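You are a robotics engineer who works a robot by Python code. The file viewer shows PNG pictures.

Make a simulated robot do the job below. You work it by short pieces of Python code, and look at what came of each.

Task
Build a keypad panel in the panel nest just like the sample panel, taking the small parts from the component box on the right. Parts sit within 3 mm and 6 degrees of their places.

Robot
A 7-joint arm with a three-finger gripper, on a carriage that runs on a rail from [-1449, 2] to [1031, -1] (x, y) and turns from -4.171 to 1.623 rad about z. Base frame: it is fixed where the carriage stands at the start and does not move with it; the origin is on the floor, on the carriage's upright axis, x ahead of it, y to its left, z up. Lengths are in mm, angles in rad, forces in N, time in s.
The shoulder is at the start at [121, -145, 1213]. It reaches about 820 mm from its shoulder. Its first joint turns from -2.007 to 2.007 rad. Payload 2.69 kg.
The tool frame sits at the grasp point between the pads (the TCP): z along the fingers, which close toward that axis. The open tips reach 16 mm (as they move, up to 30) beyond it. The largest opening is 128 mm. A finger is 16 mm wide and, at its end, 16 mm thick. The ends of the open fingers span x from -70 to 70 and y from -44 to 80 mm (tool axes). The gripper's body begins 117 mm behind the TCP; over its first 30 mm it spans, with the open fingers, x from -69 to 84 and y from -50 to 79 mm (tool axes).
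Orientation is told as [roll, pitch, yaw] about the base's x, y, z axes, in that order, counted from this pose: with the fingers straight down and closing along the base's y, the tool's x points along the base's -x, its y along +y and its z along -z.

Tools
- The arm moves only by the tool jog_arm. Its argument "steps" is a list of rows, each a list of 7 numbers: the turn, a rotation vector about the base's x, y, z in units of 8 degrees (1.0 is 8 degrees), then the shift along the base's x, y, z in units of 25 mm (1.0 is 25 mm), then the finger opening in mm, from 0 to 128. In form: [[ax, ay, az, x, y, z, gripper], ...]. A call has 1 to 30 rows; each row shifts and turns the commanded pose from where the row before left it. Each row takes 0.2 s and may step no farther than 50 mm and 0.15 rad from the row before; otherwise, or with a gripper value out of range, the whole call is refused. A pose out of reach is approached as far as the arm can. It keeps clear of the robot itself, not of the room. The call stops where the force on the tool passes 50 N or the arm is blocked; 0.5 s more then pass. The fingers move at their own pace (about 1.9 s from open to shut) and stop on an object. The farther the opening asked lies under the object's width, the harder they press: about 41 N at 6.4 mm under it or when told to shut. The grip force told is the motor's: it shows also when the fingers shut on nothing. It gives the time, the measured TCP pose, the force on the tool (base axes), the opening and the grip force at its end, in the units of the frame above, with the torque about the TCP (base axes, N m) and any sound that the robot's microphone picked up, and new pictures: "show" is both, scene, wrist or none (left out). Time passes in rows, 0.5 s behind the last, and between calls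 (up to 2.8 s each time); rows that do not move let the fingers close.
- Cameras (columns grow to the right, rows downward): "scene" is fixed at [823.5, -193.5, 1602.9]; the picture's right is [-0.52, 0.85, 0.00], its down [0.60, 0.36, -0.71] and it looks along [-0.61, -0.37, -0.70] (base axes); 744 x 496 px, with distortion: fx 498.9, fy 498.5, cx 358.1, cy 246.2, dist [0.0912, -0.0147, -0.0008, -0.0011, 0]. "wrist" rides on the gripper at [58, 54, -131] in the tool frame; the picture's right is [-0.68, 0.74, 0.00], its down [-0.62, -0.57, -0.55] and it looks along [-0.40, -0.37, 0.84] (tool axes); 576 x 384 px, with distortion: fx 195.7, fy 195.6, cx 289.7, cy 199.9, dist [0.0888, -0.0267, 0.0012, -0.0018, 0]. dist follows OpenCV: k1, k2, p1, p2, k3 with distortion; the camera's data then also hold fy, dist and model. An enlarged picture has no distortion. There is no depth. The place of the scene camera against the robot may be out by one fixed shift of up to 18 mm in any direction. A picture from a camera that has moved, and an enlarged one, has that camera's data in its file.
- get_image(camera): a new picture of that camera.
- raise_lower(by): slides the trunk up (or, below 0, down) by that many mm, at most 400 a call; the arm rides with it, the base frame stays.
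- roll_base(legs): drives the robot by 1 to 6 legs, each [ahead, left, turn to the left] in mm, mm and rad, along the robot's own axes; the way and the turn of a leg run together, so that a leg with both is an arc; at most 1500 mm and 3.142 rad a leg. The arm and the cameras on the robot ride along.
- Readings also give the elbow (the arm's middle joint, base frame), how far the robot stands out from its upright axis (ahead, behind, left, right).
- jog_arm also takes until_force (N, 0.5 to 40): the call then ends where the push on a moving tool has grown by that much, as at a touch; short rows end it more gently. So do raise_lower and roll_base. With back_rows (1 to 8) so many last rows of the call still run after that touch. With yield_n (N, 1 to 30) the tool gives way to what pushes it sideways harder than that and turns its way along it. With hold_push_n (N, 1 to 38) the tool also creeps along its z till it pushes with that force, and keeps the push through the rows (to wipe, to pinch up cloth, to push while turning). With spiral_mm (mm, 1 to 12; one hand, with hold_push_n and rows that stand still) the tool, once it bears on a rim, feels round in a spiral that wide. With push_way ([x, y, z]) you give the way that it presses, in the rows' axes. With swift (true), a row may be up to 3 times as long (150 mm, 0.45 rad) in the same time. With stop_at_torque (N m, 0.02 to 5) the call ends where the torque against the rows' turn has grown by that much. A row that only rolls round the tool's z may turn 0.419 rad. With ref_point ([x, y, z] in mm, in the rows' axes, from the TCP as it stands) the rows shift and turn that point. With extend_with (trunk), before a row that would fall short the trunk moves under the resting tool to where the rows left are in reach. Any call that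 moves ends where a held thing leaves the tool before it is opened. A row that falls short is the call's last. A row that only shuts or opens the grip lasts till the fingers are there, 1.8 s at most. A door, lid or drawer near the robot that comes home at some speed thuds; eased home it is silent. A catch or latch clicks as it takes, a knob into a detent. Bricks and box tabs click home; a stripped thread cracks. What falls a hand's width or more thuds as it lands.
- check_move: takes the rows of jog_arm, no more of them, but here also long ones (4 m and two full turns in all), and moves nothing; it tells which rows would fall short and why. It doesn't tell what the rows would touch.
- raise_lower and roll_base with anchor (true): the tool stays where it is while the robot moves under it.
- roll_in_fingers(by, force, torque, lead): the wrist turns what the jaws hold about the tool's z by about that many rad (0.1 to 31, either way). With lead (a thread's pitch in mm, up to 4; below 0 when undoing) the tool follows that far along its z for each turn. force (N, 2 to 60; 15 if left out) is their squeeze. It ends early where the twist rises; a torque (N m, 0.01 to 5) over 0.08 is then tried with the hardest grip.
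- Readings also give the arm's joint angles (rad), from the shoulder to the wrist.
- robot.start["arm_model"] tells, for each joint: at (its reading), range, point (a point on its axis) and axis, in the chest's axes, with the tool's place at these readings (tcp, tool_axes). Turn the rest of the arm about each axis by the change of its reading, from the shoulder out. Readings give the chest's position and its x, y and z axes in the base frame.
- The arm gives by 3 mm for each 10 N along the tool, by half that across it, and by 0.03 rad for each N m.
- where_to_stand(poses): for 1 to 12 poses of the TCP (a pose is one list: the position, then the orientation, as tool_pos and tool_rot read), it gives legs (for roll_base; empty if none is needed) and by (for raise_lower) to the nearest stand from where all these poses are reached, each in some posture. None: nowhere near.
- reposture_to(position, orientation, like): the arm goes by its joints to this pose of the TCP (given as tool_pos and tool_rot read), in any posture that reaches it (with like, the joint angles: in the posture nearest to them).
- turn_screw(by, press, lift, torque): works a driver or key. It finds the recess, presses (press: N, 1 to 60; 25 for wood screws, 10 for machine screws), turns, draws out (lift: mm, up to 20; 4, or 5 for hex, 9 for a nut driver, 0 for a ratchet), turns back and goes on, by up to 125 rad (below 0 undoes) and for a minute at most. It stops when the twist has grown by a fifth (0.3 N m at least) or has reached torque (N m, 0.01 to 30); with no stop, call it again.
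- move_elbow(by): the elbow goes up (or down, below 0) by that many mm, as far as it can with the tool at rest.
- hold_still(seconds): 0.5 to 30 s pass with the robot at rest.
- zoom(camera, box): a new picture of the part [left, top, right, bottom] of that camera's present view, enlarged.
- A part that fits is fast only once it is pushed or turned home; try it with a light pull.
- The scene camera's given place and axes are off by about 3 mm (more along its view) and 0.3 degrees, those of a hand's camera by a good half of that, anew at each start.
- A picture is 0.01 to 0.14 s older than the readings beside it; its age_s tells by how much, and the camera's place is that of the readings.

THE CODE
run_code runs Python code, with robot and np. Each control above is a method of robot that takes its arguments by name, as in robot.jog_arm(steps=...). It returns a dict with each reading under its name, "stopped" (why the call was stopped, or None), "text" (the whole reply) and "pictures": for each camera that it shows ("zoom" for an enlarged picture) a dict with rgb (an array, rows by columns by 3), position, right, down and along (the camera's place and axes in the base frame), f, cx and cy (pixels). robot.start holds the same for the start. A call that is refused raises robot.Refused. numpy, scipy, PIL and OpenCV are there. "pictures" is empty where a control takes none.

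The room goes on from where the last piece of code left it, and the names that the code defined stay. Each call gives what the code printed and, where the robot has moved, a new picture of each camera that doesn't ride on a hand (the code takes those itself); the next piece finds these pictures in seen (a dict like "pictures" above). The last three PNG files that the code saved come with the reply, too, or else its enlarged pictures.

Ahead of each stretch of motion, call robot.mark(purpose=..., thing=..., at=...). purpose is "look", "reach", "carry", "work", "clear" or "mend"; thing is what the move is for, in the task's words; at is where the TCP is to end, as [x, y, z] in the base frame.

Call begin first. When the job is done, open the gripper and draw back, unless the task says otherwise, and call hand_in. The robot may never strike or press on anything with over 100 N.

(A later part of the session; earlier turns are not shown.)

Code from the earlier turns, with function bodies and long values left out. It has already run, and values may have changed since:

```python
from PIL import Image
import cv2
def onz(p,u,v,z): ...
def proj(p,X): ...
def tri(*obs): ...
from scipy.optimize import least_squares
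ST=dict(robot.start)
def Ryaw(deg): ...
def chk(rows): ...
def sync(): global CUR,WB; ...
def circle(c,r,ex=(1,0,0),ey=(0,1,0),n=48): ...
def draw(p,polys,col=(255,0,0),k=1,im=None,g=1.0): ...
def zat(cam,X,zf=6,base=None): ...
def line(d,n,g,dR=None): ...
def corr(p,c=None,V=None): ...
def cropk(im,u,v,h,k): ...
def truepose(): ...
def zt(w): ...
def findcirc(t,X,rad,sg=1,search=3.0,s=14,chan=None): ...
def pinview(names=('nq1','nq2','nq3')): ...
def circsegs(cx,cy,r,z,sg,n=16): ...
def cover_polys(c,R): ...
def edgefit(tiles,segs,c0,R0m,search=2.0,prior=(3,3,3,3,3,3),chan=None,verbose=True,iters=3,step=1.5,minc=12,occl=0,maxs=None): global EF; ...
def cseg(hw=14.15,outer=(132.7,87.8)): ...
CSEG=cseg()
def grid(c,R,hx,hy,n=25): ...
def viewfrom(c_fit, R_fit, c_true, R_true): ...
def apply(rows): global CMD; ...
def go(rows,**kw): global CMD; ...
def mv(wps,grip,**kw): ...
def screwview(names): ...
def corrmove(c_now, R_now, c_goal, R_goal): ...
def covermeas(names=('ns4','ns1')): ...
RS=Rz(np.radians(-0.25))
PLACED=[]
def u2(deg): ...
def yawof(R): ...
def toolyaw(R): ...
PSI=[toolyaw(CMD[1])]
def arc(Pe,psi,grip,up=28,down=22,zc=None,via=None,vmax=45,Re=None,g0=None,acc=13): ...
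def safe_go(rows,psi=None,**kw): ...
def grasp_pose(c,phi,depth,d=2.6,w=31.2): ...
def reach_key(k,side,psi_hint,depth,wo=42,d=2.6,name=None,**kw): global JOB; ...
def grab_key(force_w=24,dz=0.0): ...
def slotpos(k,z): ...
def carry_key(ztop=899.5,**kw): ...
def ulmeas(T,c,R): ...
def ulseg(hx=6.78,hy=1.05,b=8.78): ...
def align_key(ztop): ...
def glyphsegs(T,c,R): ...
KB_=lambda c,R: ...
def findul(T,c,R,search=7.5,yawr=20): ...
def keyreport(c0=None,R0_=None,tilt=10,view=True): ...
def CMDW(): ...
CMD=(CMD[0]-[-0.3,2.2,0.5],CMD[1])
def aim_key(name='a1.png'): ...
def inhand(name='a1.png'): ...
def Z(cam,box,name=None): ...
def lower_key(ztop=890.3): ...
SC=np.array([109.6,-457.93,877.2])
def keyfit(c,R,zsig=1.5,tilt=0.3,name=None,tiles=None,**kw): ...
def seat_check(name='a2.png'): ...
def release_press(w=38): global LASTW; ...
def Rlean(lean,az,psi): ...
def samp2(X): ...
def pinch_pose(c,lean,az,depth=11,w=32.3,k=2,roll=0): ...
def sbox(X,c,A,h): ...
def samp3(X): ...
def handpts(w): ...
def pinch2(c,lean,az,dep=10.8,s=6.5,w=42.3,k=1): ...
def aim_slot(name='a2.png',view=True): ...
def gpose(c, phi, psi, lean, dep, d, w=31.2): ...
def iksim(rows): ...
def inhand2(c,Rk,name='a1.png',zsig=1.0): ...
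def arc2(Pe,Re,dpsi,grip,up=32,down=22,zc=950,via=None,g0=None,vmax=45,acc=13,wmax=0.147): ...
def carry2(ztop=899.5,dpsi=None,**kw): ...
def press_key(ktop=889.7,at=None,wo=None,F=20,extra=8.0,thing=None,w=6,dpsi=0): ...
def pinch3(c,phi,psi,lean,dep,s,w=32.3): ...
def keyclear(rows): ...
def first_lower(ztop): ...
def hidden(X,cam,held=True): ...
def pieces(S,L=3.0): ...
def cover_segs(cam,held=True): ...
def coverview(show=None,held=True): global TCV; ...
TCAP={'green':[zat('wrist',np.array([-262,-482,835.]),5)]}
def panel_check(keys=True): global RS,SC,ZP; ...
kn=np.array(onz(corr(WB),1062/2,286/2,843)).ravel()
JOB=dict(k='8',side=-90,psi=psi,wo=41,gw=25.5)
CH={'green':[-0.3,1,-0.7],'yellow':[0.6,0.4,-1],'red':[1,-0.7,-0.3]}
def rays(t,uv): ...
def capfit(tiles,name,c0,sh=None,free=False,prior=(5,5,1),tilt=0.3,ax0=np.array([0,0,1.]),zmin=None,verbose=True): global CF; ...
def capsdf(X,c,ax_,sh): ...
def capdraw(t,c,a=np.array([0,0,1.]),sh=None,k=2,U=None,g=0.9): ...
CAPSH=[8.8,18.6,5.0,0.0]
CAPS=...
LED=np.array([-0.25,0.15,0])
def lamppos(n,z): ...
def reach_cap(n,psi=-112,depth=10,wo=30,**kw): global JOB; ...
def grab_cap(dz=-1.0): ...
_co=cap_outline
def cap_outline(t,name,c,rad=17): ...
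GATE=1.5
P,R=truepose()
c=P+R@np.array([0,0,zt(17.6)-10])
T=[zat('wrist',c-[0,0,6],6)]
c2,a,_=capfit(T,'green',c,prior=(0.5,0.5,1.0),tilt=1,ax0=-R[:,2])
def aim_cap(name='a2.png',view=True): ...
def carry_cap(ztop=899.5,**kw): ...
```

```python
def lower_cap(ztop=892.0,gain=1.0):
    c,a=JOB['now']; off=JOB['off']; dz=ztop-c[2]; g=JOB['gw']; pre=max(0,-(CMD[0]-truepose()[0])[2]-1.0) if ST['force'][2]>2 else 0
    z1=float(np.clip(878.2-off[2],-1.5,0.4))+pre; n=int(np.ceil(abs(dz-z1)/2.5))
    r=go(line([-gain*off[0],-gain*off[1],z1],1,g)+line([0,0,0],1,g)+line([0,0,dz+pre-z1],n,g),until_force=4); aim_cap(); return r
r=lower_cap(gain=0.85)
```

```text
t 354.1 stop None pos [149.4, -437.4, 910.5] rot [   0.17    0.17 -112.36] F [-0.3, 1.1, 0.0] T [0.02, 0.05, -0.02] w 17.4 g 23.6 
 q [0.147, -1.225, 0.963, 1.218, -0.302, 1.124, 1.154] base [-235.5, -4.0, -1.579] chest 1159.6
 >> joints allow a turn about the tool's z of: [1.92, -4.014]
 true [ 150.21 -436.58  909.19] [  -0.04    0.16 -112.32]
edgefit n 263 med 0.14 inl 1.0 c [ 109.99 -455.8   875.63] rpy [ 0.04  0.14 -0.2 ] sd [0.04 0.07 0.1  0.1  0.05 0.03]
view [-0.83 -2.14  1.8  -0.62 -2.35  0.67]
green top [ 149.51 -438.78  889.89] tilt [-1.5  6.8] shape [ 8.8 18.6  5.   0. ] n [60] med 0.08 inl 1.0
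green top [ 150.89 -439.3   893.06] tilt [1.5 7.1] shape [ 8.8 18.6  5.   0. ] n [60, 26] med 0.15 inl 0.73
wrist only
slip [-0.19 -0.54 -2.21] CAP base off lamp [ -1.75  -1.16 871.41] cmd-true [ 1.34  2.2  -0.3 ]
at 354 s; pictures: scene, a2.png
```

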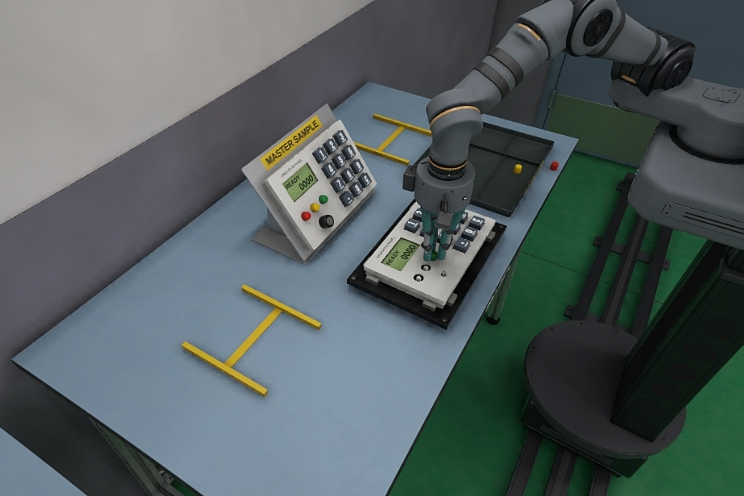

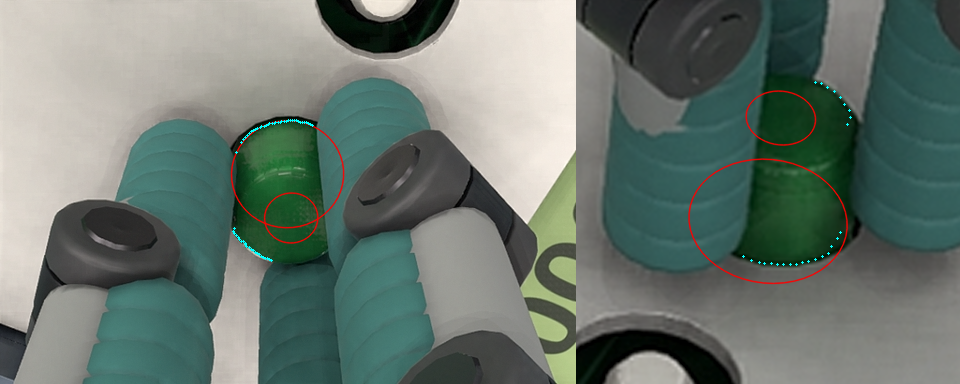

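```python
def cap_seat(n=None,name='a2.png',z0=890.0,view=True,wrist=True):
    global GATE
    n=n or JOB['k']
    if view and wrist: coverview(held=False)
    c=lamppos(n,z0)+LED; T=([zat('wrist',c-[0,0,5],6)] if wrist else [])+[zat('scene',c)]; G0=GATE; GATE=3
    U=[cap_outline(t,n,c) for t in T]; GATE=G0; Rs=[]; ss=np.arange(-22,22,0.2); U2=[]; up=np.array([0,0,1.])
    for t,u in zip(T,U):
        p,d=rays(t,u); hit=p+((877.2-p[2])/d[:,2])[:,None]*d; keep=np.linalg.norm((hit-lamppos(n,0))[:,:2],axis=1)>11.5
        Rs.append((p,d[keep])); U2.append(u[keep])
    def res(x):
        o=[]
        for p,d in Rs:
            X=p+(((c-9*up-p)@d.T)[:,None]+ss)[...,None]*d[:,None]; o.append(capsdf(X,c+x,up,CAPSH).min(1))
        return np.r_[np.concatenate(o)/0.25,x/np.array([0.15,0.3,5])]
    s=least_squares(res,np.zeros(3),loss='soft_l1'); c2=c+s.x
    print(n,'top off lamp',c2-lamppos(n,0),'n',[len(u) for u in U2],'med',round(float(np.median(np.abs(s.fun[:-3])))*0.25,2))
    if name:
        u,v=proj(corr(T[-1]),c2-[0,0,8])[0]; b=cropk(capdraw(T[-1],c2,k=3,U=U2[-1]),u,v,64,3)[:384,:384]; o=np.zeros((384,960,3),np.uint8)
        if wrist: o[:,:576]=capdraw(T[0],c2,k=1,U=U2[0])
        o[:b.shape[0],576:576+b.shape[1]]=b; Image.fromarray(o).save(name)
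    return c2
robot.mark(purpose='clear',thing='green lamp cap',at=[float(v) for v in truepose()[0]])
r=go([[0]*6+[24]]); LASTW=[24]
c2=cap_seat()
```

```text
t 354.7 stop None pos [151.5, -438.8, 909.8] rot [   0.17    0.29 -112.24] F [0.0, -0.1, -0.2] T [-0.01, 0.02, 0.0] w 24.5 g 0.0 
 q [0.143, -1.22, 0.963, 1.213, -0.304, 1.127, 1.15] base [-235.4, -4.0, -1.579] chest 1159.6
 >> mean force: [-0.49, -0.01, -0.07] | joints allow a turn about the tool's z of: [1.92, -4.014]
 true [ 149.54 -439.49  909.84] [   0.04    0.13 -112.16]
edgefit n 270 med 0.13 inl 1.0 c [ 108.72 -457.76  876.97] rpy [-0.07  0.06 -0.02] sd [0.03 0.07 0.1  0.11 0.05 0.03]
view [ 0.82 -0.84  0.4   1.28 -0.96 -2.44]
green top off lamp [ -0.01  -0.45 890.27] n [62, 15] med 0.06
at 355 s; pictures: scene, a2.png
```

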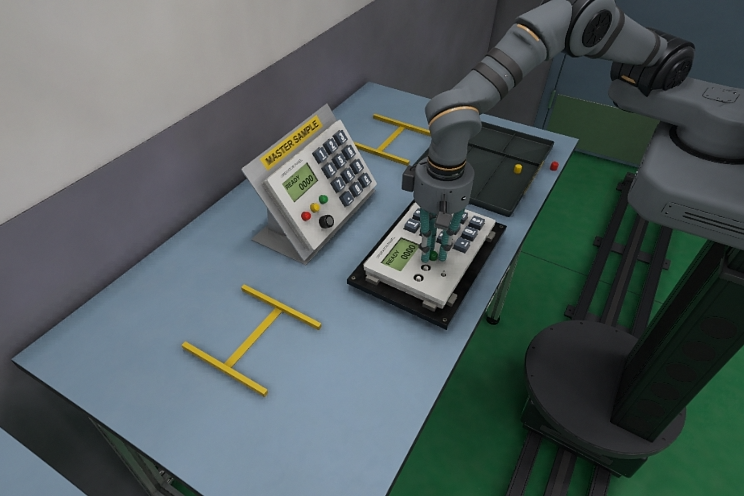

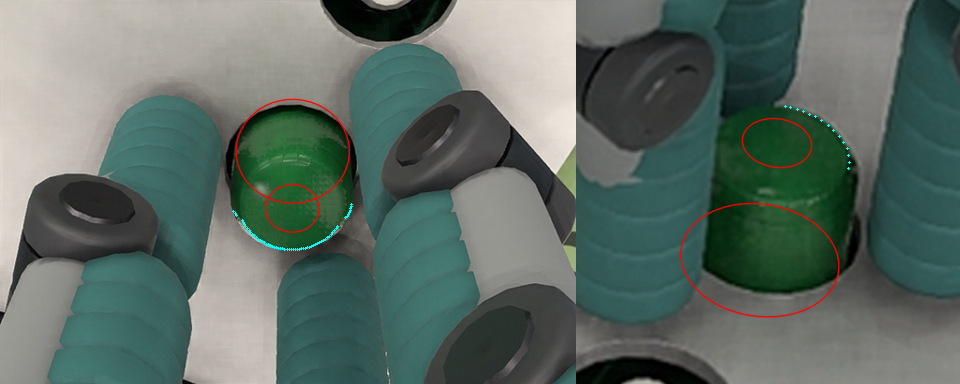

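```python
r=press_key(ktop=890.3,at=lamppos('green',0)+LED,thing='green lamp cap',w=3,extra=7.5)
if 'snap' in r['text'] or 'click' in r['text']: PLACED.append('green')
```

```text
t 357.9 stop None pos [149.5, -435.7, 914.9] rot [   0.74    0.   -112.41] F [-0.5, 0.9, 15.1] T [0.01, 0.03, 0.01] w 2.3 g 31.0 
 q [0.154, -1.236, 0.949, 1.229, -0.3, 1.117, 1.161] base [-235.5, -4.0, -1.579] chest 1158.4
 >> joints allow a turn about the tool's z of: [1.92, -4.189] | heard: snap
 true [ 149.12 -435.75  914.73] [   0.6     0.02 -112.37]
at 358 s; pictures: scene
```

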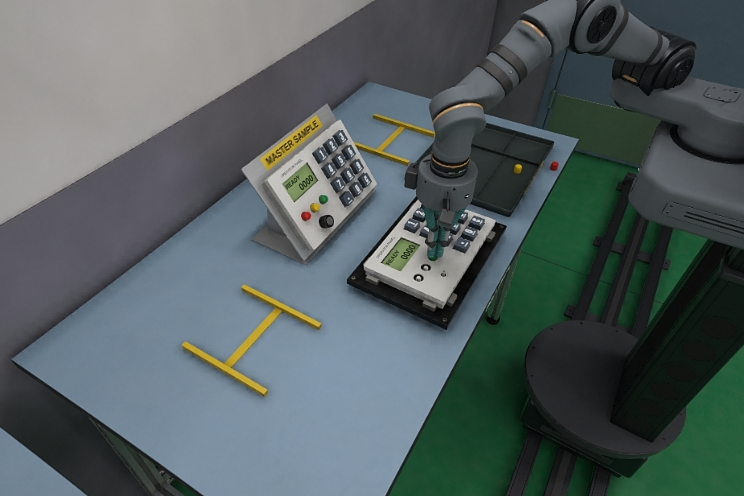

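```python
GATE=0
reach_cap('yellow',depth=11)
GATE=1.5
cap_seat('green',wrist=False,z0=889)
```

```text
t 361.4 stop None pos [-290.3, -403.5, 881.3] rot [  -0.06   -0.17 -112.47] F [-0.2, 0.0, 0.5] T [0.02, -0.02, -0.02] w 29.4 g 0.1 
 q [1.229, -1.543, 0.625, 2.176, -0.101, 0.393, 0.604] base [-235.5, -4.0, -1.579] chest 1157.3
 >> joints allow a turn about the tool's z of: [2.443, -3.665]
 true [-291.32 -404.6   881.95] [  -0.07   -0.07 -112.42]
yellow top [-290.7  -401.95  846.14] tilt [-0.1  0.2] shape [ 8.8 18.6  5.   0. ] n [190] med 0.03 inl 1.0
delta [  0.63   2.66 -18.65]
green top off lamp [ -0.26   0.12 888.71] n [32] med 0.09
at 361 s; pictures: scene, a1.png, a2.png
```

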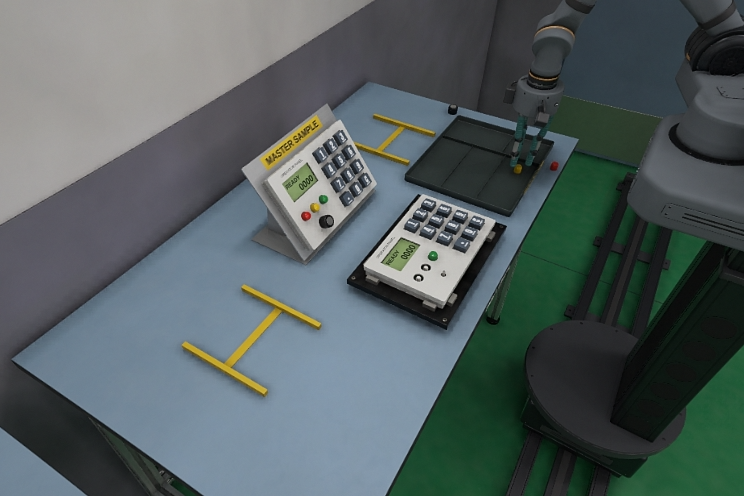

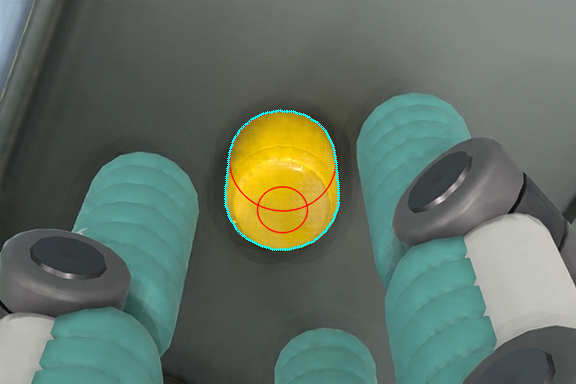

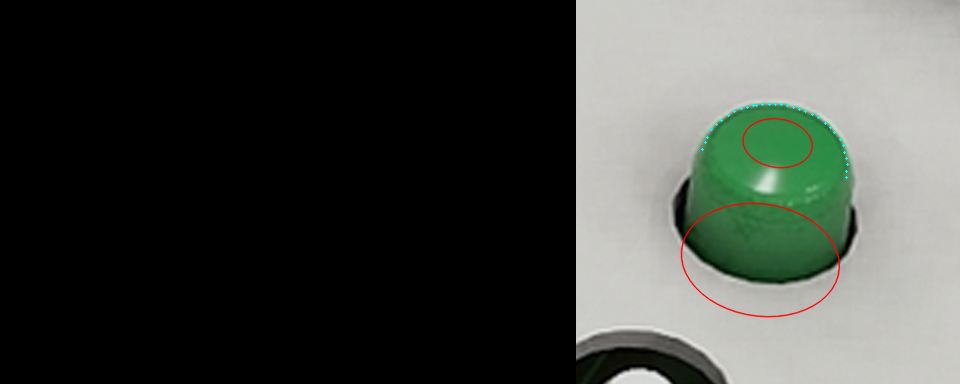

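```python
cam=corr(WB)['position']; c=JOB['c']; c=cam+(c-cam)*(844.2-cam[2])/(c[2]-cam[2])
JOB['delta']=c+[0,0,zt(17.6)-11]-truepose()[0]; print(JOB['delta'])
def grab_cap(dz=0.0):
    n=JOB['k']; d=JOB['delta']+[0,0,dz]; Pe=CMD[0]+d
    r=go(mv([(np.r_[Pe[:2],Pe[2]+11],None),(Pe,None)],JOB['wo'],vmax=9,acc=6,blend=4),until_force=5)
    if r['stopped']: return False
    r=go([[0]*6+[JOB['gw']]]); P,R=truepose(); c=P+R@np.array([0.3,-0.3,0]); c[2]=CAPS[n][2]+0.3
    T=[zat('wrist',c-[0,0,6],6)]; c2,a,_=capfit(T,n,c,prior=(0.4,0.4,1.5),tilt=1,ax0=-R[:,2]); Image.fromarray(capdraw(T[0],c2,a,k=1,U=CF['U'][0])).save('a1.png')
    JOB['crel']=(R.T@(c2-P),R.T@a); print('in hand',JOB['crel'],'depth',zt(17.6)-JOB['crel'][0][2]); return CF['inl']>0.85 and CF['n'][0]>25 and 15.5<r['width']<19
if grab_cap(): carry_cap()
```

```text
[ -0.2    2.28 -20.59]
t 362.8 stop None pos [-291.1, -401.8, 860.3] rot [  -0.06   -0.17 -112.47] F [-1.1, 0.7, -0.3] T [0.03, 0.03, -0.01] w 29.4 g 0.2 
 q [1.239, -1.559, 0.691, 2.178, -0.084, 0.312, 0.628] base [-235.5, -4.0, -1.579] chest 1157.3
 >> joints allow a turn about the tool's z of: [2.443, -6.283]
 true [-291.81 -401.97  860.54] [  -0.1    -0.04 -112.37]
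t 363.9 stop None pos [-291.0, -401.9, 860.3] rot [  -0.06   -0.17 -112.47] F [-0.5, -0.3, 0.1] T [0.0, -0.03, -0.02] w 17.3 g 24.1 
 q [1.239, -1.559, 0.691, 2.178, -0.084, 0.312, 0.628] base [-235.5, -4.0, -1.579] chest 1157.3
 >> mean force: [0.06, 0.14, -0.1] | joints allow a turn about the tool's z of: [2.443, -6.283]
 true [-291.69 -402.1   860.44] [  -0.08   -0.05 -112.38]
yellow top [-291.86 -401.56  843.23] tilt [ 0.1 -0.7] shape [ 8.8 18.6  5.   0. ] n [109] med 0.03 inl 0.83
in hand (array([ 0.45, -0.34, 17.21]), array([-0.01, -0.01, -1.  ])) depth 10.959960123672953
at 364 s; pictures: scene, a1.png
```

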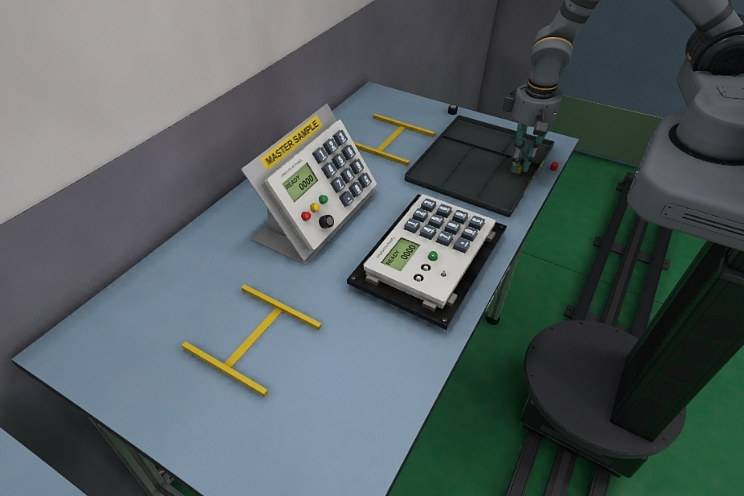

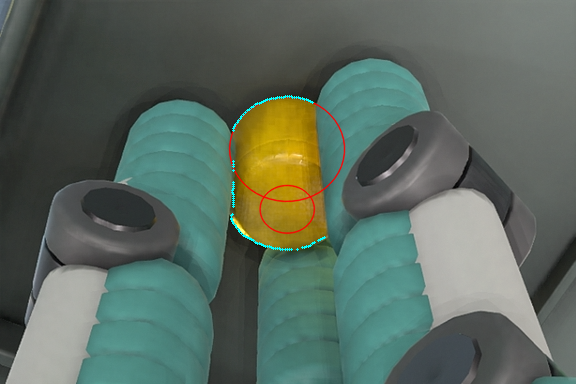

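```python
JOB['crel']=(JOB['crel'][0],np.array([0,0,-1.]))
carry_cap(down=24)
```

```text
t 367.4 stop None pos [180.4, -439.3, 920.0] rot [  -0.06   -0.17 -112.47] F [-1.5, -0.4, 0.2] T [-0.03, 0.0, -0.03] w 17.3 g 24.5 
 q [0.033, -1.126, 0.99, 1.112, -0.34, 1.225, 1.14] base [-235.5, -4.0, -1.579] chest 1157.4
 >> joints allow a turn about the tool's z of: [1.92, -4.014]
 true [ 179.34 -440.39  918.57] [  -0.06   -0.1  -112.49]
edgefit n 144 med 0.13 inl 1.0 c [ 109.99 -457.11  875.02] rpy [-0.04 -0.09 -0.2 ] sd [0.1  0.12 0.15 0.15 0.06 0.07]
view [-0.19 -1.03  2.    0.76  1.54  0.81]
yellow top [ 178.82 -440.72  903.54] tilt [-0.1 -0.3] shape [ 8.8 18.6  5.   0. ] n [73] med 0.03 inl 1.0
yellow top [ 178.21 -440.89  902.5 ] tilt [-0.2 -1. ] shape [ 8.8 18.6  5.   0. ] n [73, 29] med 0.04 inl 1.0
slip [-0.58 -0.05 -0.95] CAP base off lamp [ -2.49  -2.79 883.91] cmd-true [ 2.44  3.87 -3.95]
at 367 s; pictures: scene, a2.png
```

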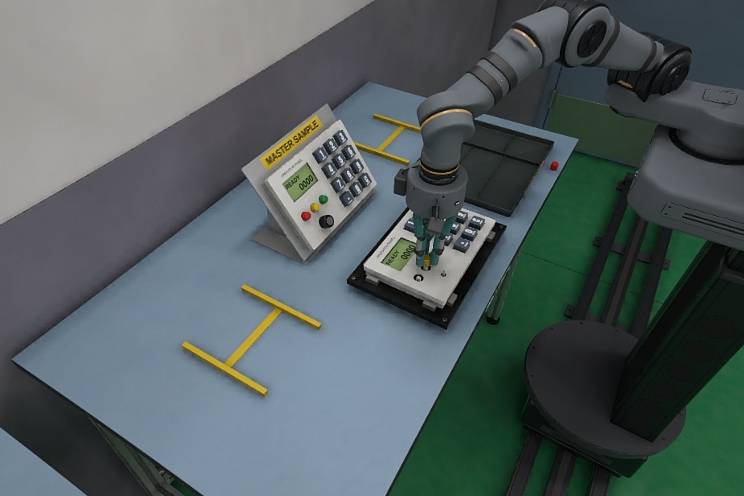

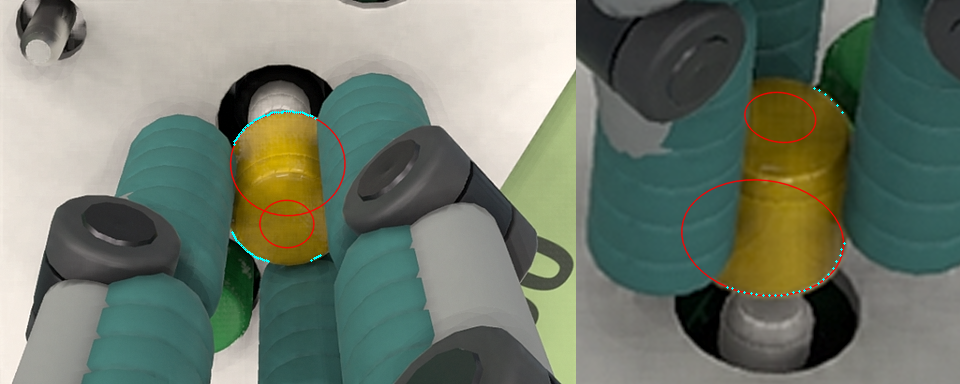

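```python
CMD=(truepose()[0].copy(),CMD[1])
def lower_cap(ztop=892.0,gain=1.0):
    c,a=JOB['now']; off=JOB['off']; dz=ztop-c[2]; g=JOB['gw']; pre=0.45*ST['force'][2] if ST['force'][2]>2 else 0
    z1=float(np.clip(879-off[2],-2.5,0.6))+pre; n=int(np.ceil(abs(dz-z1)/2.5))
    r=go(line([-gain*off[0],-gain*off[1],z1],1,g)+line([0,0,0],1,g)+line([0,0,dz+pre-z1],n,g),until_force=4)
    coverview(held=False); P,R=truepose(); c=P+R@JOB['crel'][0]; print('cap top by the hand',c-lamppos(JOB['k'],0)-LED)
    if c[2]>894: aim_cap(view=False); return False
    return True
def release_press_cap():
    global LASTW
    n=JOB['k']; robot.mark(purpose='clear',thing=n+' lamp cap',at=[float(v) for v in truepose()[0]])
    go([[0]*6+[23.5]]); LASTW=[23.5]; c2=cap_seat(); d=c2-lamppos(n,0)
    if np.abs(d[:2]).max()<1.0 and 889<d[2]<891.2:
        r=press_key(ktop=890.3,at=lamppos(n,0)+LED,thing=n+' lamp cap',w=3,extra=8.0)
        if 'snap' in r['text']: PLACED.append(n)
    else: print('NOT PRESSED')
if lower_cap(gain=0.87): release_press_cap()
```

```text
t 369.1 stop None pos [182.8, -437.1, 906.1] rot [  -0.06   -0.29 -112.47] F [-0.1, 0.0, 1.8] T [-0.03, 0.01, 0.0] w 17.3 g 24.2 
 q [0.03, -1.131, 1.014, 1.108, -0.332, 1.197, 1.157] base [-235.5, -4.0, -1.579] chest 1157.4
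 >> joints allow a turn about the tool's z of: [1.92, -4.014]
 true [ 183.46 -437.37  908.13] [  -0.04   -0.17 -112.24]
edgefit n 123 med 0.12 inl 1.0 c [ 110.82 -457.67  877.66] rpy [-0.05 -0.02  0.  ] sd [0.1  0.13 0.16 0.15 0.06 0.07]
view [-1.02 -1.   -0.47  0.9   0.43 -2.79]
cap top by the hand [  1.13   0.63 890.45]
t 369.7 stop None pos [183.4, -436.9, 906.3] rot [  -0.06   -0.17 -112.47] F [1.1, 0.1, 0.3] T [0.04, 0.03, 0.04] w 23.0 g 0.0 
 q [0.033, -1.133, 1.016, 1.108, -0.33, 1.194, 1.159] base [-235.4, -4.0, -1.579] chest 1157.3
 >> mean force: [-0.49, -0.24, 1.05] | joints allow a turn about the tool's z of: [1.92, -4.014]
 true [ 182.3  -437.52  906.86] [   0.05   -0.09 -112.28]
edgefit n 123 med 0.13 inl 1.0 c [ 109.56 -457.85  877.44] rpy [-0.01 -0.04 -0.07] sd [0.09 0.12 0.16 0.14 0.06 0.07]
view [ 0.2  -0.52 -0.32  0.16  0.64 -1.53]
yellow top off lamp [  0.4    0.04 889.54] n [32, 15] med 0.11
t 372.9 stop None pos [182.1, -437.0, 915.6] rot [   0.4    -0.11 -112.41] F [-1.0, -0.2, 14.1] T [-0.01, 0.06, -0.03] w 2.6 g 34.1 
 q [0.037, -1.134, 0.997, 1.117, -0.332, 1.199, 1.157] base [-235.5, -4.0, -1.579] chest 1158.0
 >> joints allow a turn about the tool's z of: [1.92, -4.014] | heard: snap
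 true [ 181.42 -438.02  915.15] [   0.46   -0.16 -112.44]
at 373 s; pictures: scene, a2.png
```

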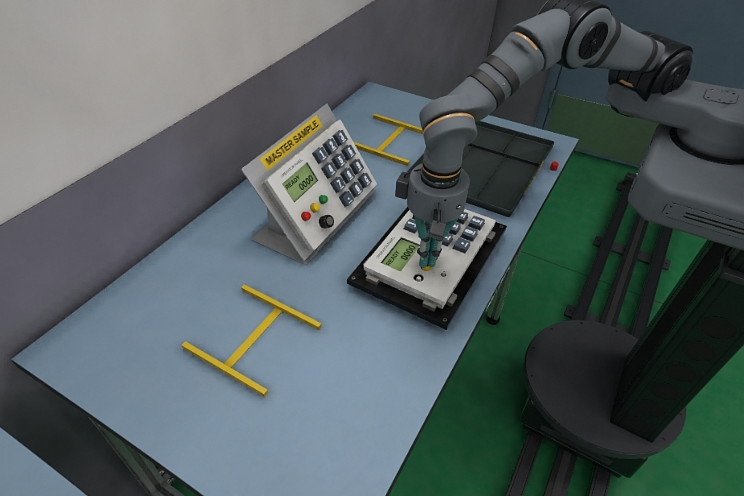

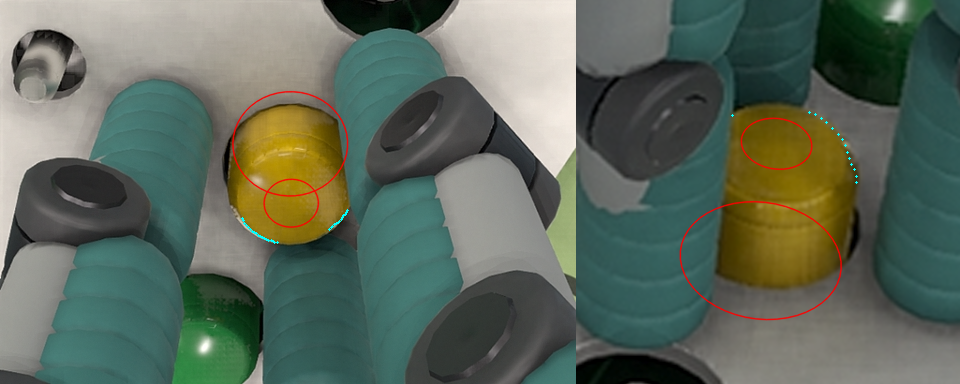

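```python
shaft=lambda z:np.r_[(SC+RS@np.array([71.6,57.5,0]))[:2],z]
coverview(held=False)
TSH=[zat('wrist',shaft(882),10),zat('scene',shaft(882))]
u,v=proj(corr(TSH[1]),shaft(882))[0]
Lc=[circle(shaft(887),3),circle(shaft(877.2),5)]
Image.fromarray(np.hstack([draw(TSH[0],Lc,k=2,g=1.0),cv2.resize(cropk(draw(TSH[1],Lc,k=8,g=1.0),u,v,40,8),(768,768))])).save('a3.png')
GATE=0
reach_cap('red',depth=11,via=[(120,-430,950),(-270,-345,935)])
GATE=1.5
cap_seat('yellow',wrist=False,z0=889)
```

```text
edgefit n 130 med 0.16 inl 1.0 c [ 110.01 -457.97  877.44] rpy [-0.01  0.06 -0.12] sd [0.1  0.12 0.16 0.14 0.06 0.07]
view [-0.56 -0.28 -0.09  0.15 -0.99 -0.75]
t 376.7 stop None pos [-354.8, -325.1, 873.7] rot [   0.06    0.17 -111.78] F [-0.2, 0.4, -0.3] T [0.02, -0.03, 0.01] w 30.1 g 0.1 
 q [1.531, -1.686, 0.593, 2.377, -0.033, 0.201, 0.463] base [-235.5, -4.0, -1.579] chest 1158.4
 >> joints allow a turn about the tool's z of: [2.618, -3.84]
 true [-354.64 -325.4   874.35] [   0.11    0.06 -111.93]
red top [-356.74 -327.81  839.6 ] tilt [-0.   0.1] shape [ 8.8 18.6  5.   0. ] n [167] med 0.04 inl 0.98
delta [ -2.1   -2.41 -17.59]
yellow top off lamp [ -0.27   0.34 887.9 ] n [31] med 0.08
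at 377 s; pictures: scene, a3.png, a1.png, a2.png
```

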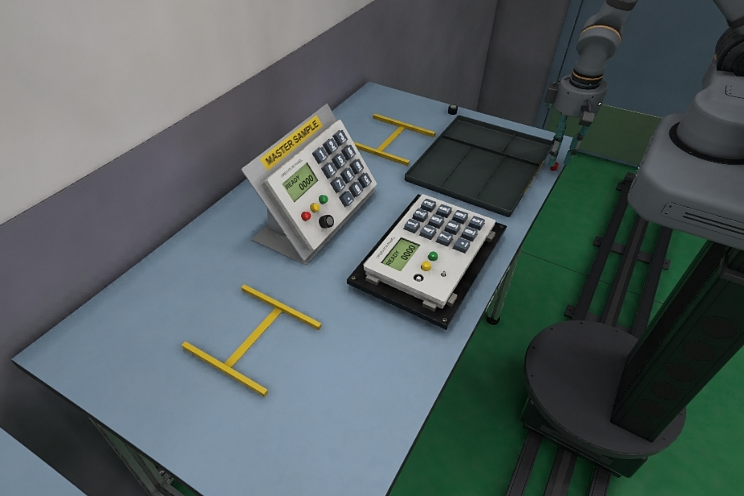

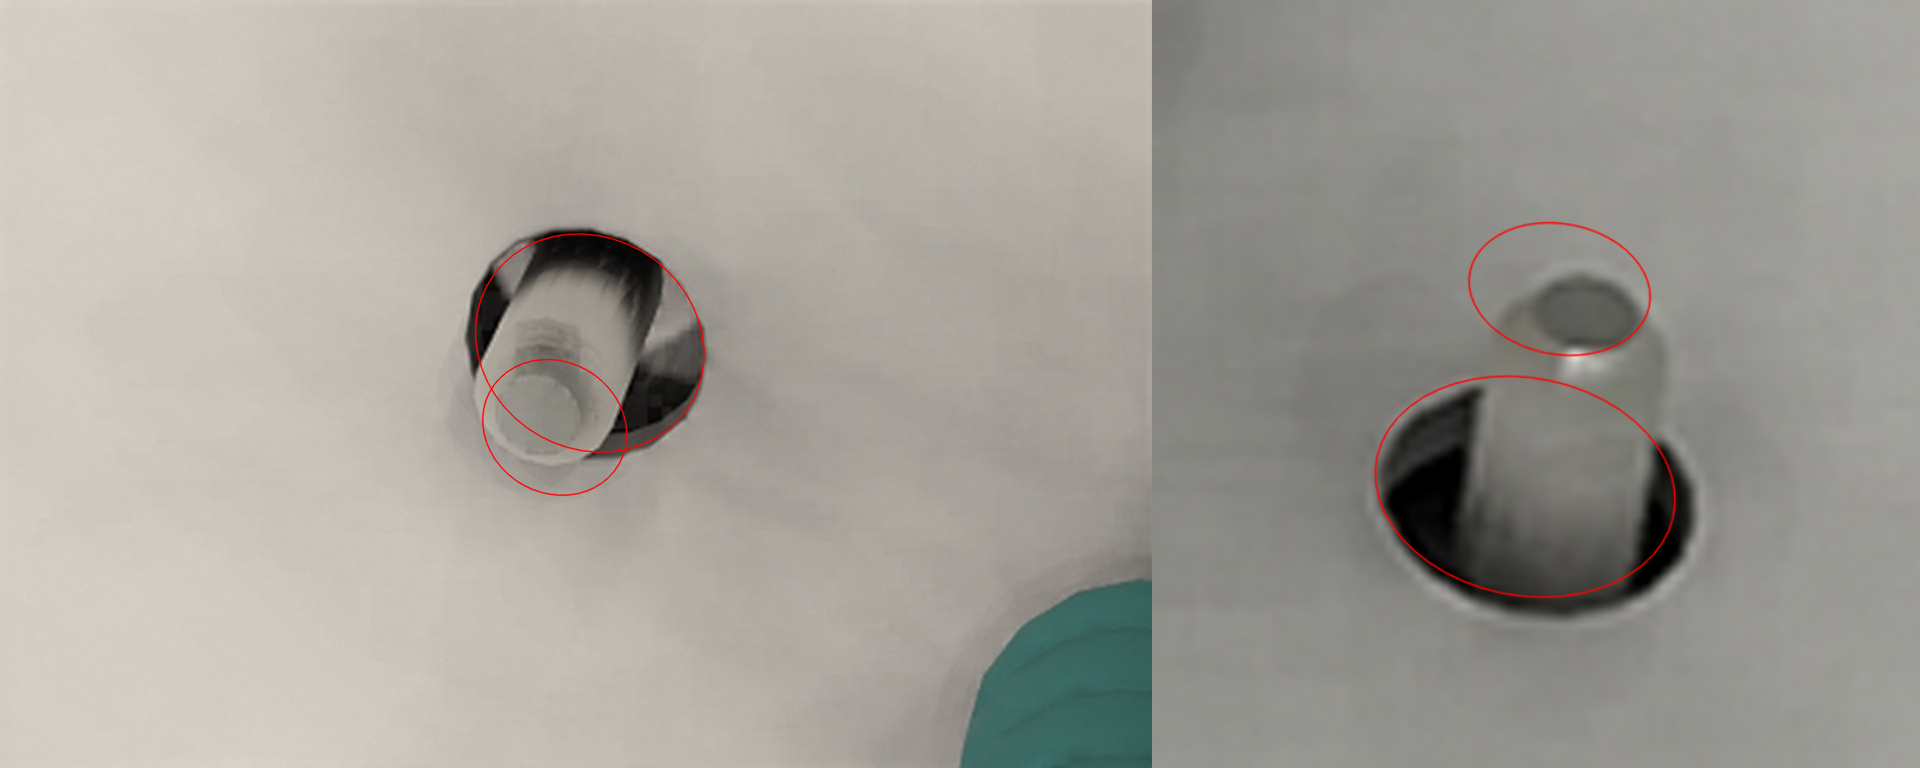

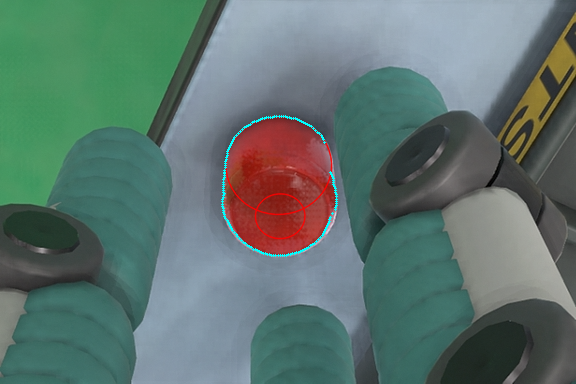

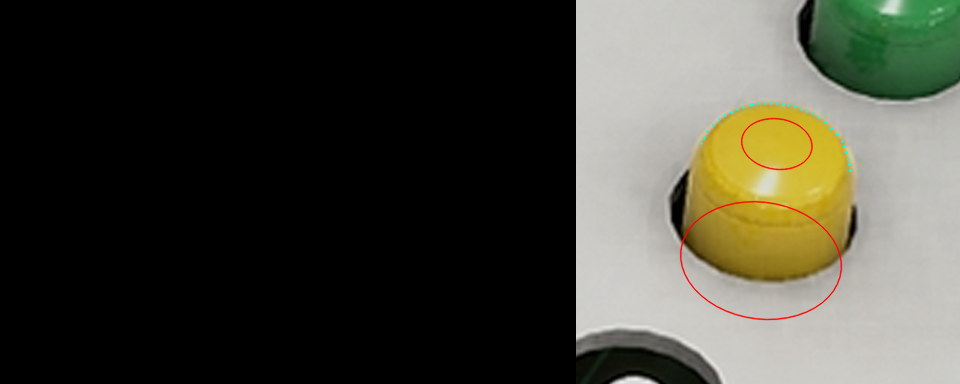

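```python
chk(mv([(CMD[0]+JOB['delta'],None)],30,vmax=9,acc=6))
ok=grab_cap(); print(ok)
```

```text
4 rows: every row is in reach
t 378.1 stop None pos [-355.0, -327.7, 856.4] rot [   0.06    0.11 -111.9 ] F [-0.2, 1.3, 0.7] T [-0.02, -0.02, -0.01] w 30.1 g 0.1 
 q [1.538, -1.686, 0.663, 2.358, -0.016, 0.14, 0.473] base [-235.5, -4.0, -1.579] chest 1158.4
 >> joints allow a turn about the tool's z of: [2.443, -6.283]
 true [-355.05 -326.21  855.89] [  -0.02    0.24 -111.93]
t 379.0 stop None pos [-355.1, -327.7, 856.4] rot [   0.06    0.11 -111.9 ] F [-0.3, 0.7, 0.3] T [-0.02, 0.02, 0.02] w 17.1 g 26.1 
 q [1.538, -1.686, 0.663, 2.358, -0.016, 0.14, 0.473] base [-235.5, -4.0, -1.579] chest 1158.4
 >> mean force: [-0.09, -0.14, -0.01] | joints allow a turn about the tool's z of: [2.443, -6.283]
 true [-355.06 -326.21  855.9 ] [  -0.02    0.23 -111.94]
red top [-354.87 -326.34  839.82] tilt [3.4 0.5] shape [ 8.8 18.6  5.   0. ] n [78] med 0.06 inl 0.86
in hand (array([-0.11,  0.23, 16.07]), array([-0.05,  0.03, -1.  ])) depth 12.091065706450838
True
at 379 s; pictures: scene, a1.png
```

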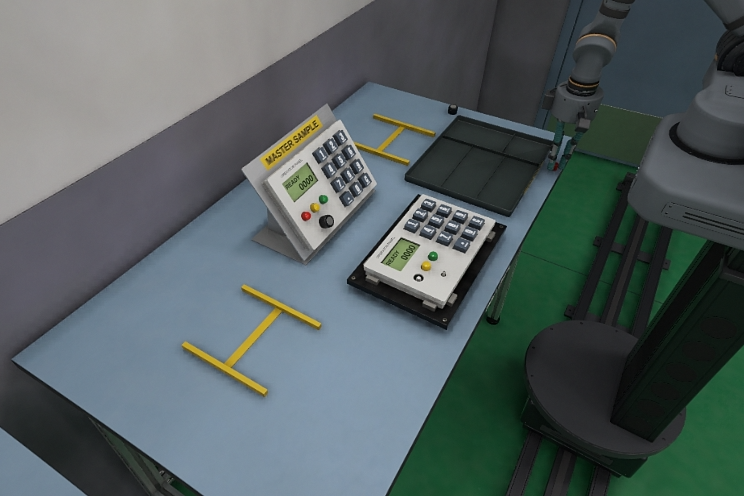

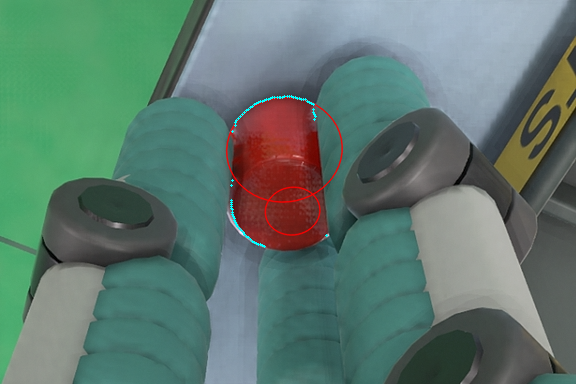

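```python
JOB['crel']=(np.array([0.45,-0.34,17.1]),np.array([0,0,-1.]))
carry_cap(down=24,via=[(-300,-345,935),(-60,-395,952),(170,-432,952)],acc=11)
```

```text
t 383.1 stop None pos [215.0, -434.8, 912.7] rot [   0.06    0.   -112.13] F [-0.5, 0.2, 0.3] T [0.0, -0.02, -0.03] w 17.1 g 25.4 
 q [-0.063, -1.056, 1.072, 0.956, -0.368, 1.311, 1.133] base [-235.5, -4.0, -1.579] chest 1158.1
 >> joints allow a turn about the tool's z of: [1.92, -4.014]
 true [ 214.81 -433.88  913.91] [   0.05   -0.05 -112.17]
edgefit n 46 med 0.07 inl 1.0 c [ 109.78 -455.86  876.48] rpy [ 0.01 -0.   -0.14] sd [1.   0.21 0.34 0.19 0.13 0.12]
view [-0.19 -2.27  0.7  -0.26  0.02 -0.3 ]
red top [ 214.48 -435.52  897.44] tilt [-0.6  0.2] shape [ 8.8 18.6  5.   0. ] n [65] med 0.03 inl 1.0
red top [ 214.07 -435.71  896.72] tilt [-0.1 -0.1] shape [ 8.8 18.6  5.   0. ] n [65, 25] med 0.03 inl 0.99
slip [-0.41 -0.07 -0.8 ] CAP base off lamp [  1.33   2.49 878.12] cmd-true [-1.39 -1.44  1.98]
at 383 s; pictures: scene, a2.png
```

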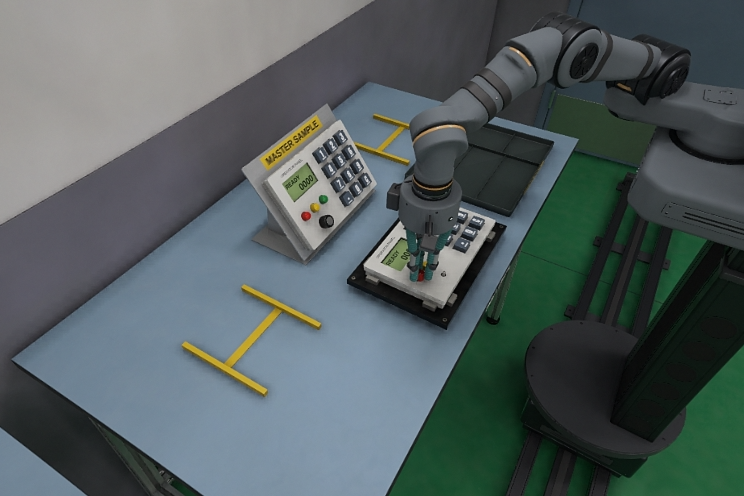

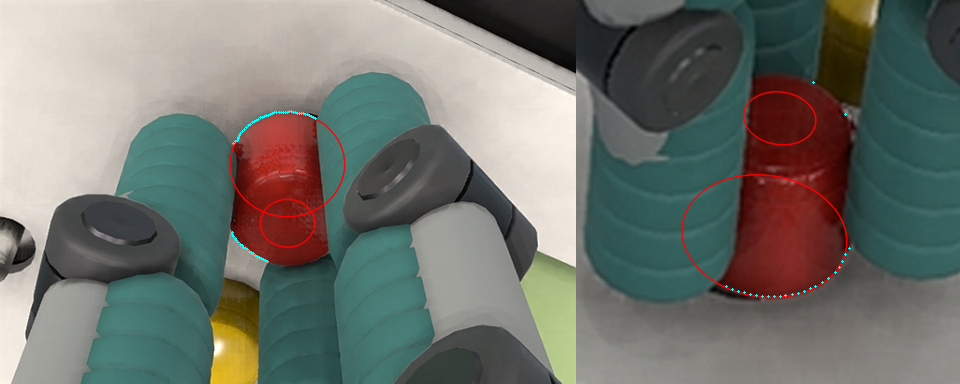

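```python
print([s for s in CSEG if abs(s[0][0])>125 and abs(s[1][0])>125 and s[0][0]*s[1][0]>0])
t=zat('wrist',SC+[130,15,0],5)
Image.fromarray(draw(t,[SC+np.array([[129.7,-60,0],[129.7,80,0]])@RS.T,circle(lamppos('red',877.2),10)],k=2,g=1.0)).save('a1.png')
t2=zat('wrist',shaft(877),8)
Image.fromarray(draw(t2,[circle(shaft(877.2)+[0,0.4,0],5.3)],k=2,g=1.0)).save('a2.png')
```

```text
[((-132.7, -82.8, 0), (-132.7, 82.8, 0), (-1, 0, 0), 1), ((132.7, -82.8, 0), (132.7, 82.8, 0), (1, 0, 0), 1)]
at 383 s; pictures: a1.png, a2.png
```

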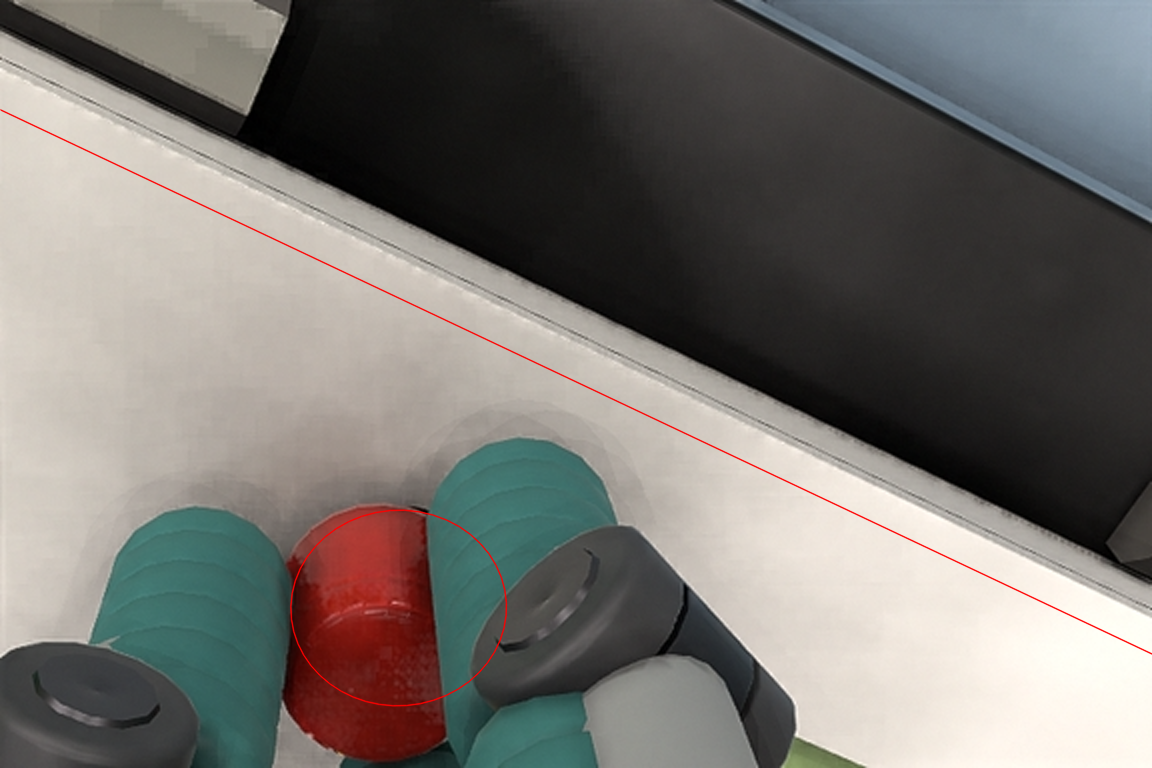

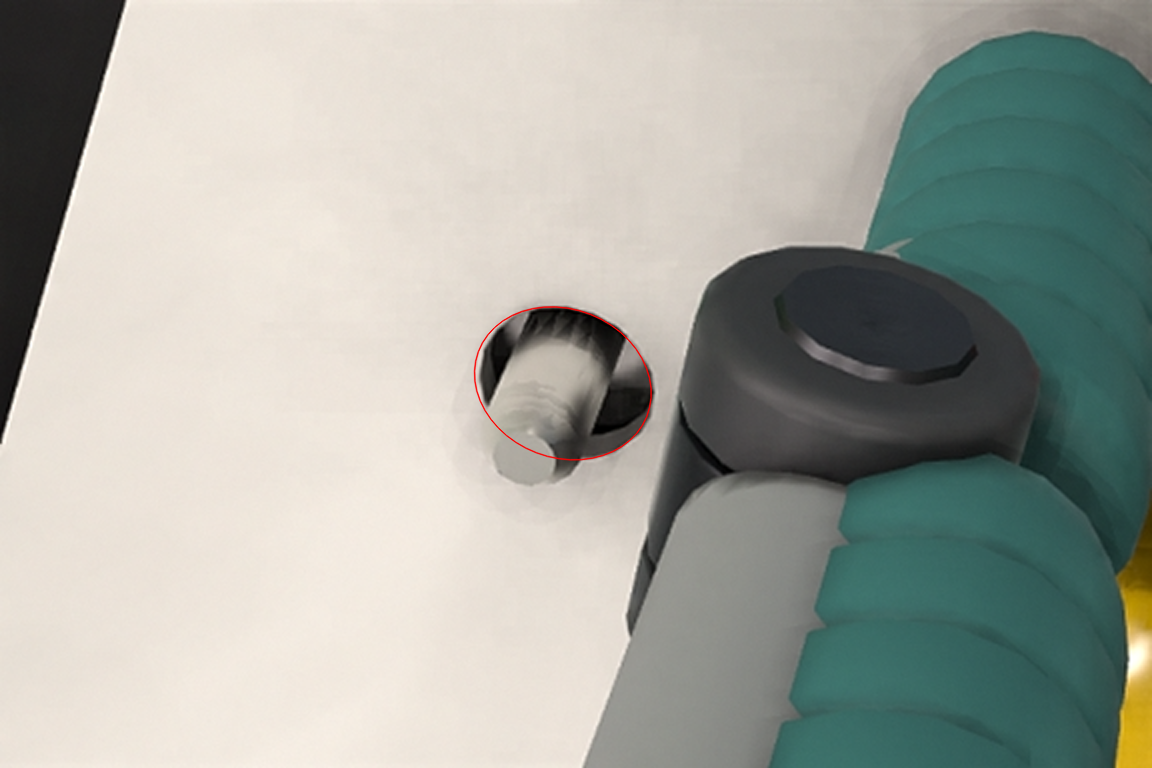

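```python
CSEG+=circsegs(71.6,57.85,5.2,0,-1,n=20)
if lower_cap(ztop=892.0,gain=0.88): release_press_cap()
```

```text
t 384.4 stop None pos [214.6, -438.0, 908.2] rot [   0.11    0.06 -112.13] F [-0.3, -0.1, -0.6] T [-0.04, 0.0, 0.01] w 17.1 g 25.8 
 q [-0.061, -1.052, 1.084, 0.955, -0.363, 1.3, 1.131] base [-235.5, -4.0, -1.579] chest 1158.1
 >> joints allow a turn about the tool's z of: [1.92, -4.014]
 true [ 213.4  -437.21  908.27] [   0.09   -0.05 -112.16]
edgefit n 48 med 0.04 inl 1.0 c [ 109.64 -456.86  876.07] rpy [ 0.02  0.03 -0.14] sd [1.   0.2  0.34 0.2  0.13 0.11]
view [-0.14 -1.26  1.21 -0.37 -0.57 -0.35]
cap top by the hand [  0.43   0.28 892.35]
t 385.0 stop None pos [214.4, -438.0, 908.3] rot [   0.06   -0.06 -112.13] F [-0.3, -0.3, 0.6] T [-0.04, -0.02, 0.0] w 23.3 g 0.1 
 q [-0.061, -1.054, 1.082, 0.955, -0.363, 1.299, 1.131] base [-235.5, -4.0, -1.579] chest 1158.1
 >> mean force: [0.07, 0.44, 0.24] | joints allow a turn about the tool's z of: [1.92, -4.014]
 true [ 213.26 -437.27  908.43] [   0.12   -0.03 -112.18]
edgefit n 48 med 0.04 inl 1.0 c [ 109.71 -457.15  877.02] rpy [ 0.01 -0.01 -0.14] sd [0.98 0.19 0.32 0.19 0.12 0.11]
view [-0.08 -0.99  0.14 -0.22  0.18 -0.33]
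red top off lamp [ -0.23   0.24 889.37] n [50, 16] med 0.07
t 388.1 stop None pos [213.9, -437.6, 915.5] rot [   0.69    0.11 -112.36] F [-2.9, 0.2, 15.6] T [0.01, 0.1, -0.05] w 2.3 g 26.9 
 q [-0.059, -1.052, 1.072, 0.958, -0.363, 1.299, 1.131] base [-235.5, -4.0, -1.579] chest 1159.3
 >> joints allow a turn about the tool's z of: [1.92, -4.014] | heard: snap
 true [ 214.23 -437.9   914.94] [   0.68   -0.05 -112.36]
at 388 s; pictures: scene, a2.png
```

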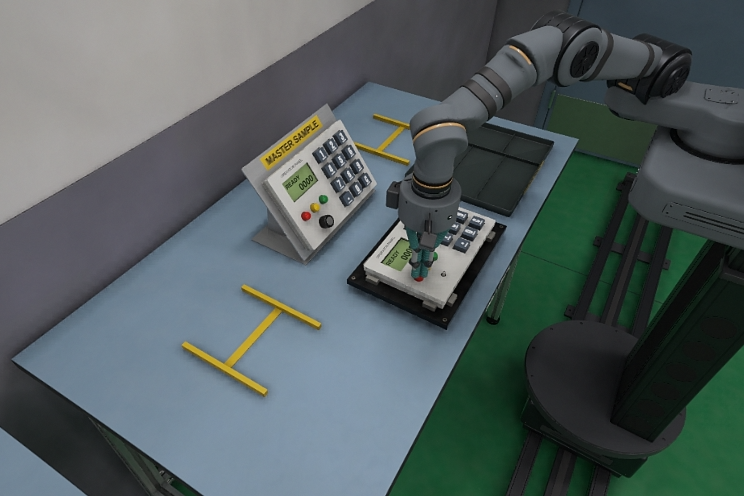

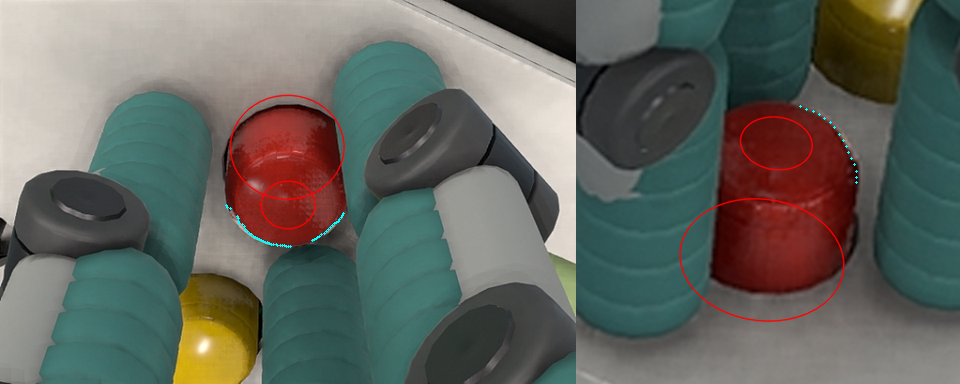

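```python
def disc(t,X,rad=16,frac=0.5):
    q=corr(t); g=cv2.GaussianBlur(t['rgb'].astype(np.float32).mean(2),(0,0),0.8); u,v=proj(q,X)[0]; rp=rad*q['f']/((X-q['position'])@q['along'])
    yy,xx=np.mgrid[:g.shape[0],:g.shape[1]]; dd=np.hypot(xx-u,yy-v); hi=np.median(g[dd<0.2*rp]); lo=np.percentile(g[dd<rp],12)
    n,lab=cv2.connectedComponents((g>lo+frac*(hi-lo)).astype(np.uint8)); m=(lab==lab[int(v),int(u)]).astype(np.uint8)
    C=max(cv2.findContours(m,cv2.RETR_EXTERNAL,cv2.CHAIN_APPROX_NONE)[0],key=len)[:,0].astype(float)
    p,d=rays(t,C); W=p+((X[2]-p[2])/d[:,2])[:,None]*d
    s=least_squares(lambda x:np.hypot(W[:,0]-x[0],W[:,1]-x[1])-x[2],[X[0],X[1],9],loss='cauchy',f_scale=0.15)
    return np.r_[s.x[:2],X[2]],s.x[2],float((np.abs(s.fun)<0.3).mean())
zk=zat('scene',kn); Image.fromarray(zk['rgb']).save('a1.png')
a=disc(TCAP['knob'][0],kn); print(a)
for z in (841,843,845):
    X=np.array(onz(corr(TCAP['knob'][0]),*proj(corr(TCAP['knob'][0]),a[0])[0],z)).ravel(); print(z,X,proj(corr(zk),X))
qa,qb=corr(TSH[0]),corr(TSH[1]); u,v=proj(qb,shaft(882))[0]
X,e=tri((qa,539/2,414/2),(corr(t2),525/2,460/2),(qb,u-40+(1585-1152)/9.6,v-40+311/9.6)); print('shaft tip',X-shaft(0),e)
```

```text
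(array([-486.5 , -664.25,  843.  ]), np.float64(8.739740004893594), 1.0)
841 [-487.15 -666.61  841.  ] [[365.54 248.79]]
843 [-486.5  -664.25  843.  ] [[369.95 246.95]]
845 [-485.85 -661.88  845.  ] [[374.37 245.1 ]]
shaft tip [ -0.49   0.85 885.62] [0.18, 0.13, 0.22]
at 388 s; pictures: a1.png
```

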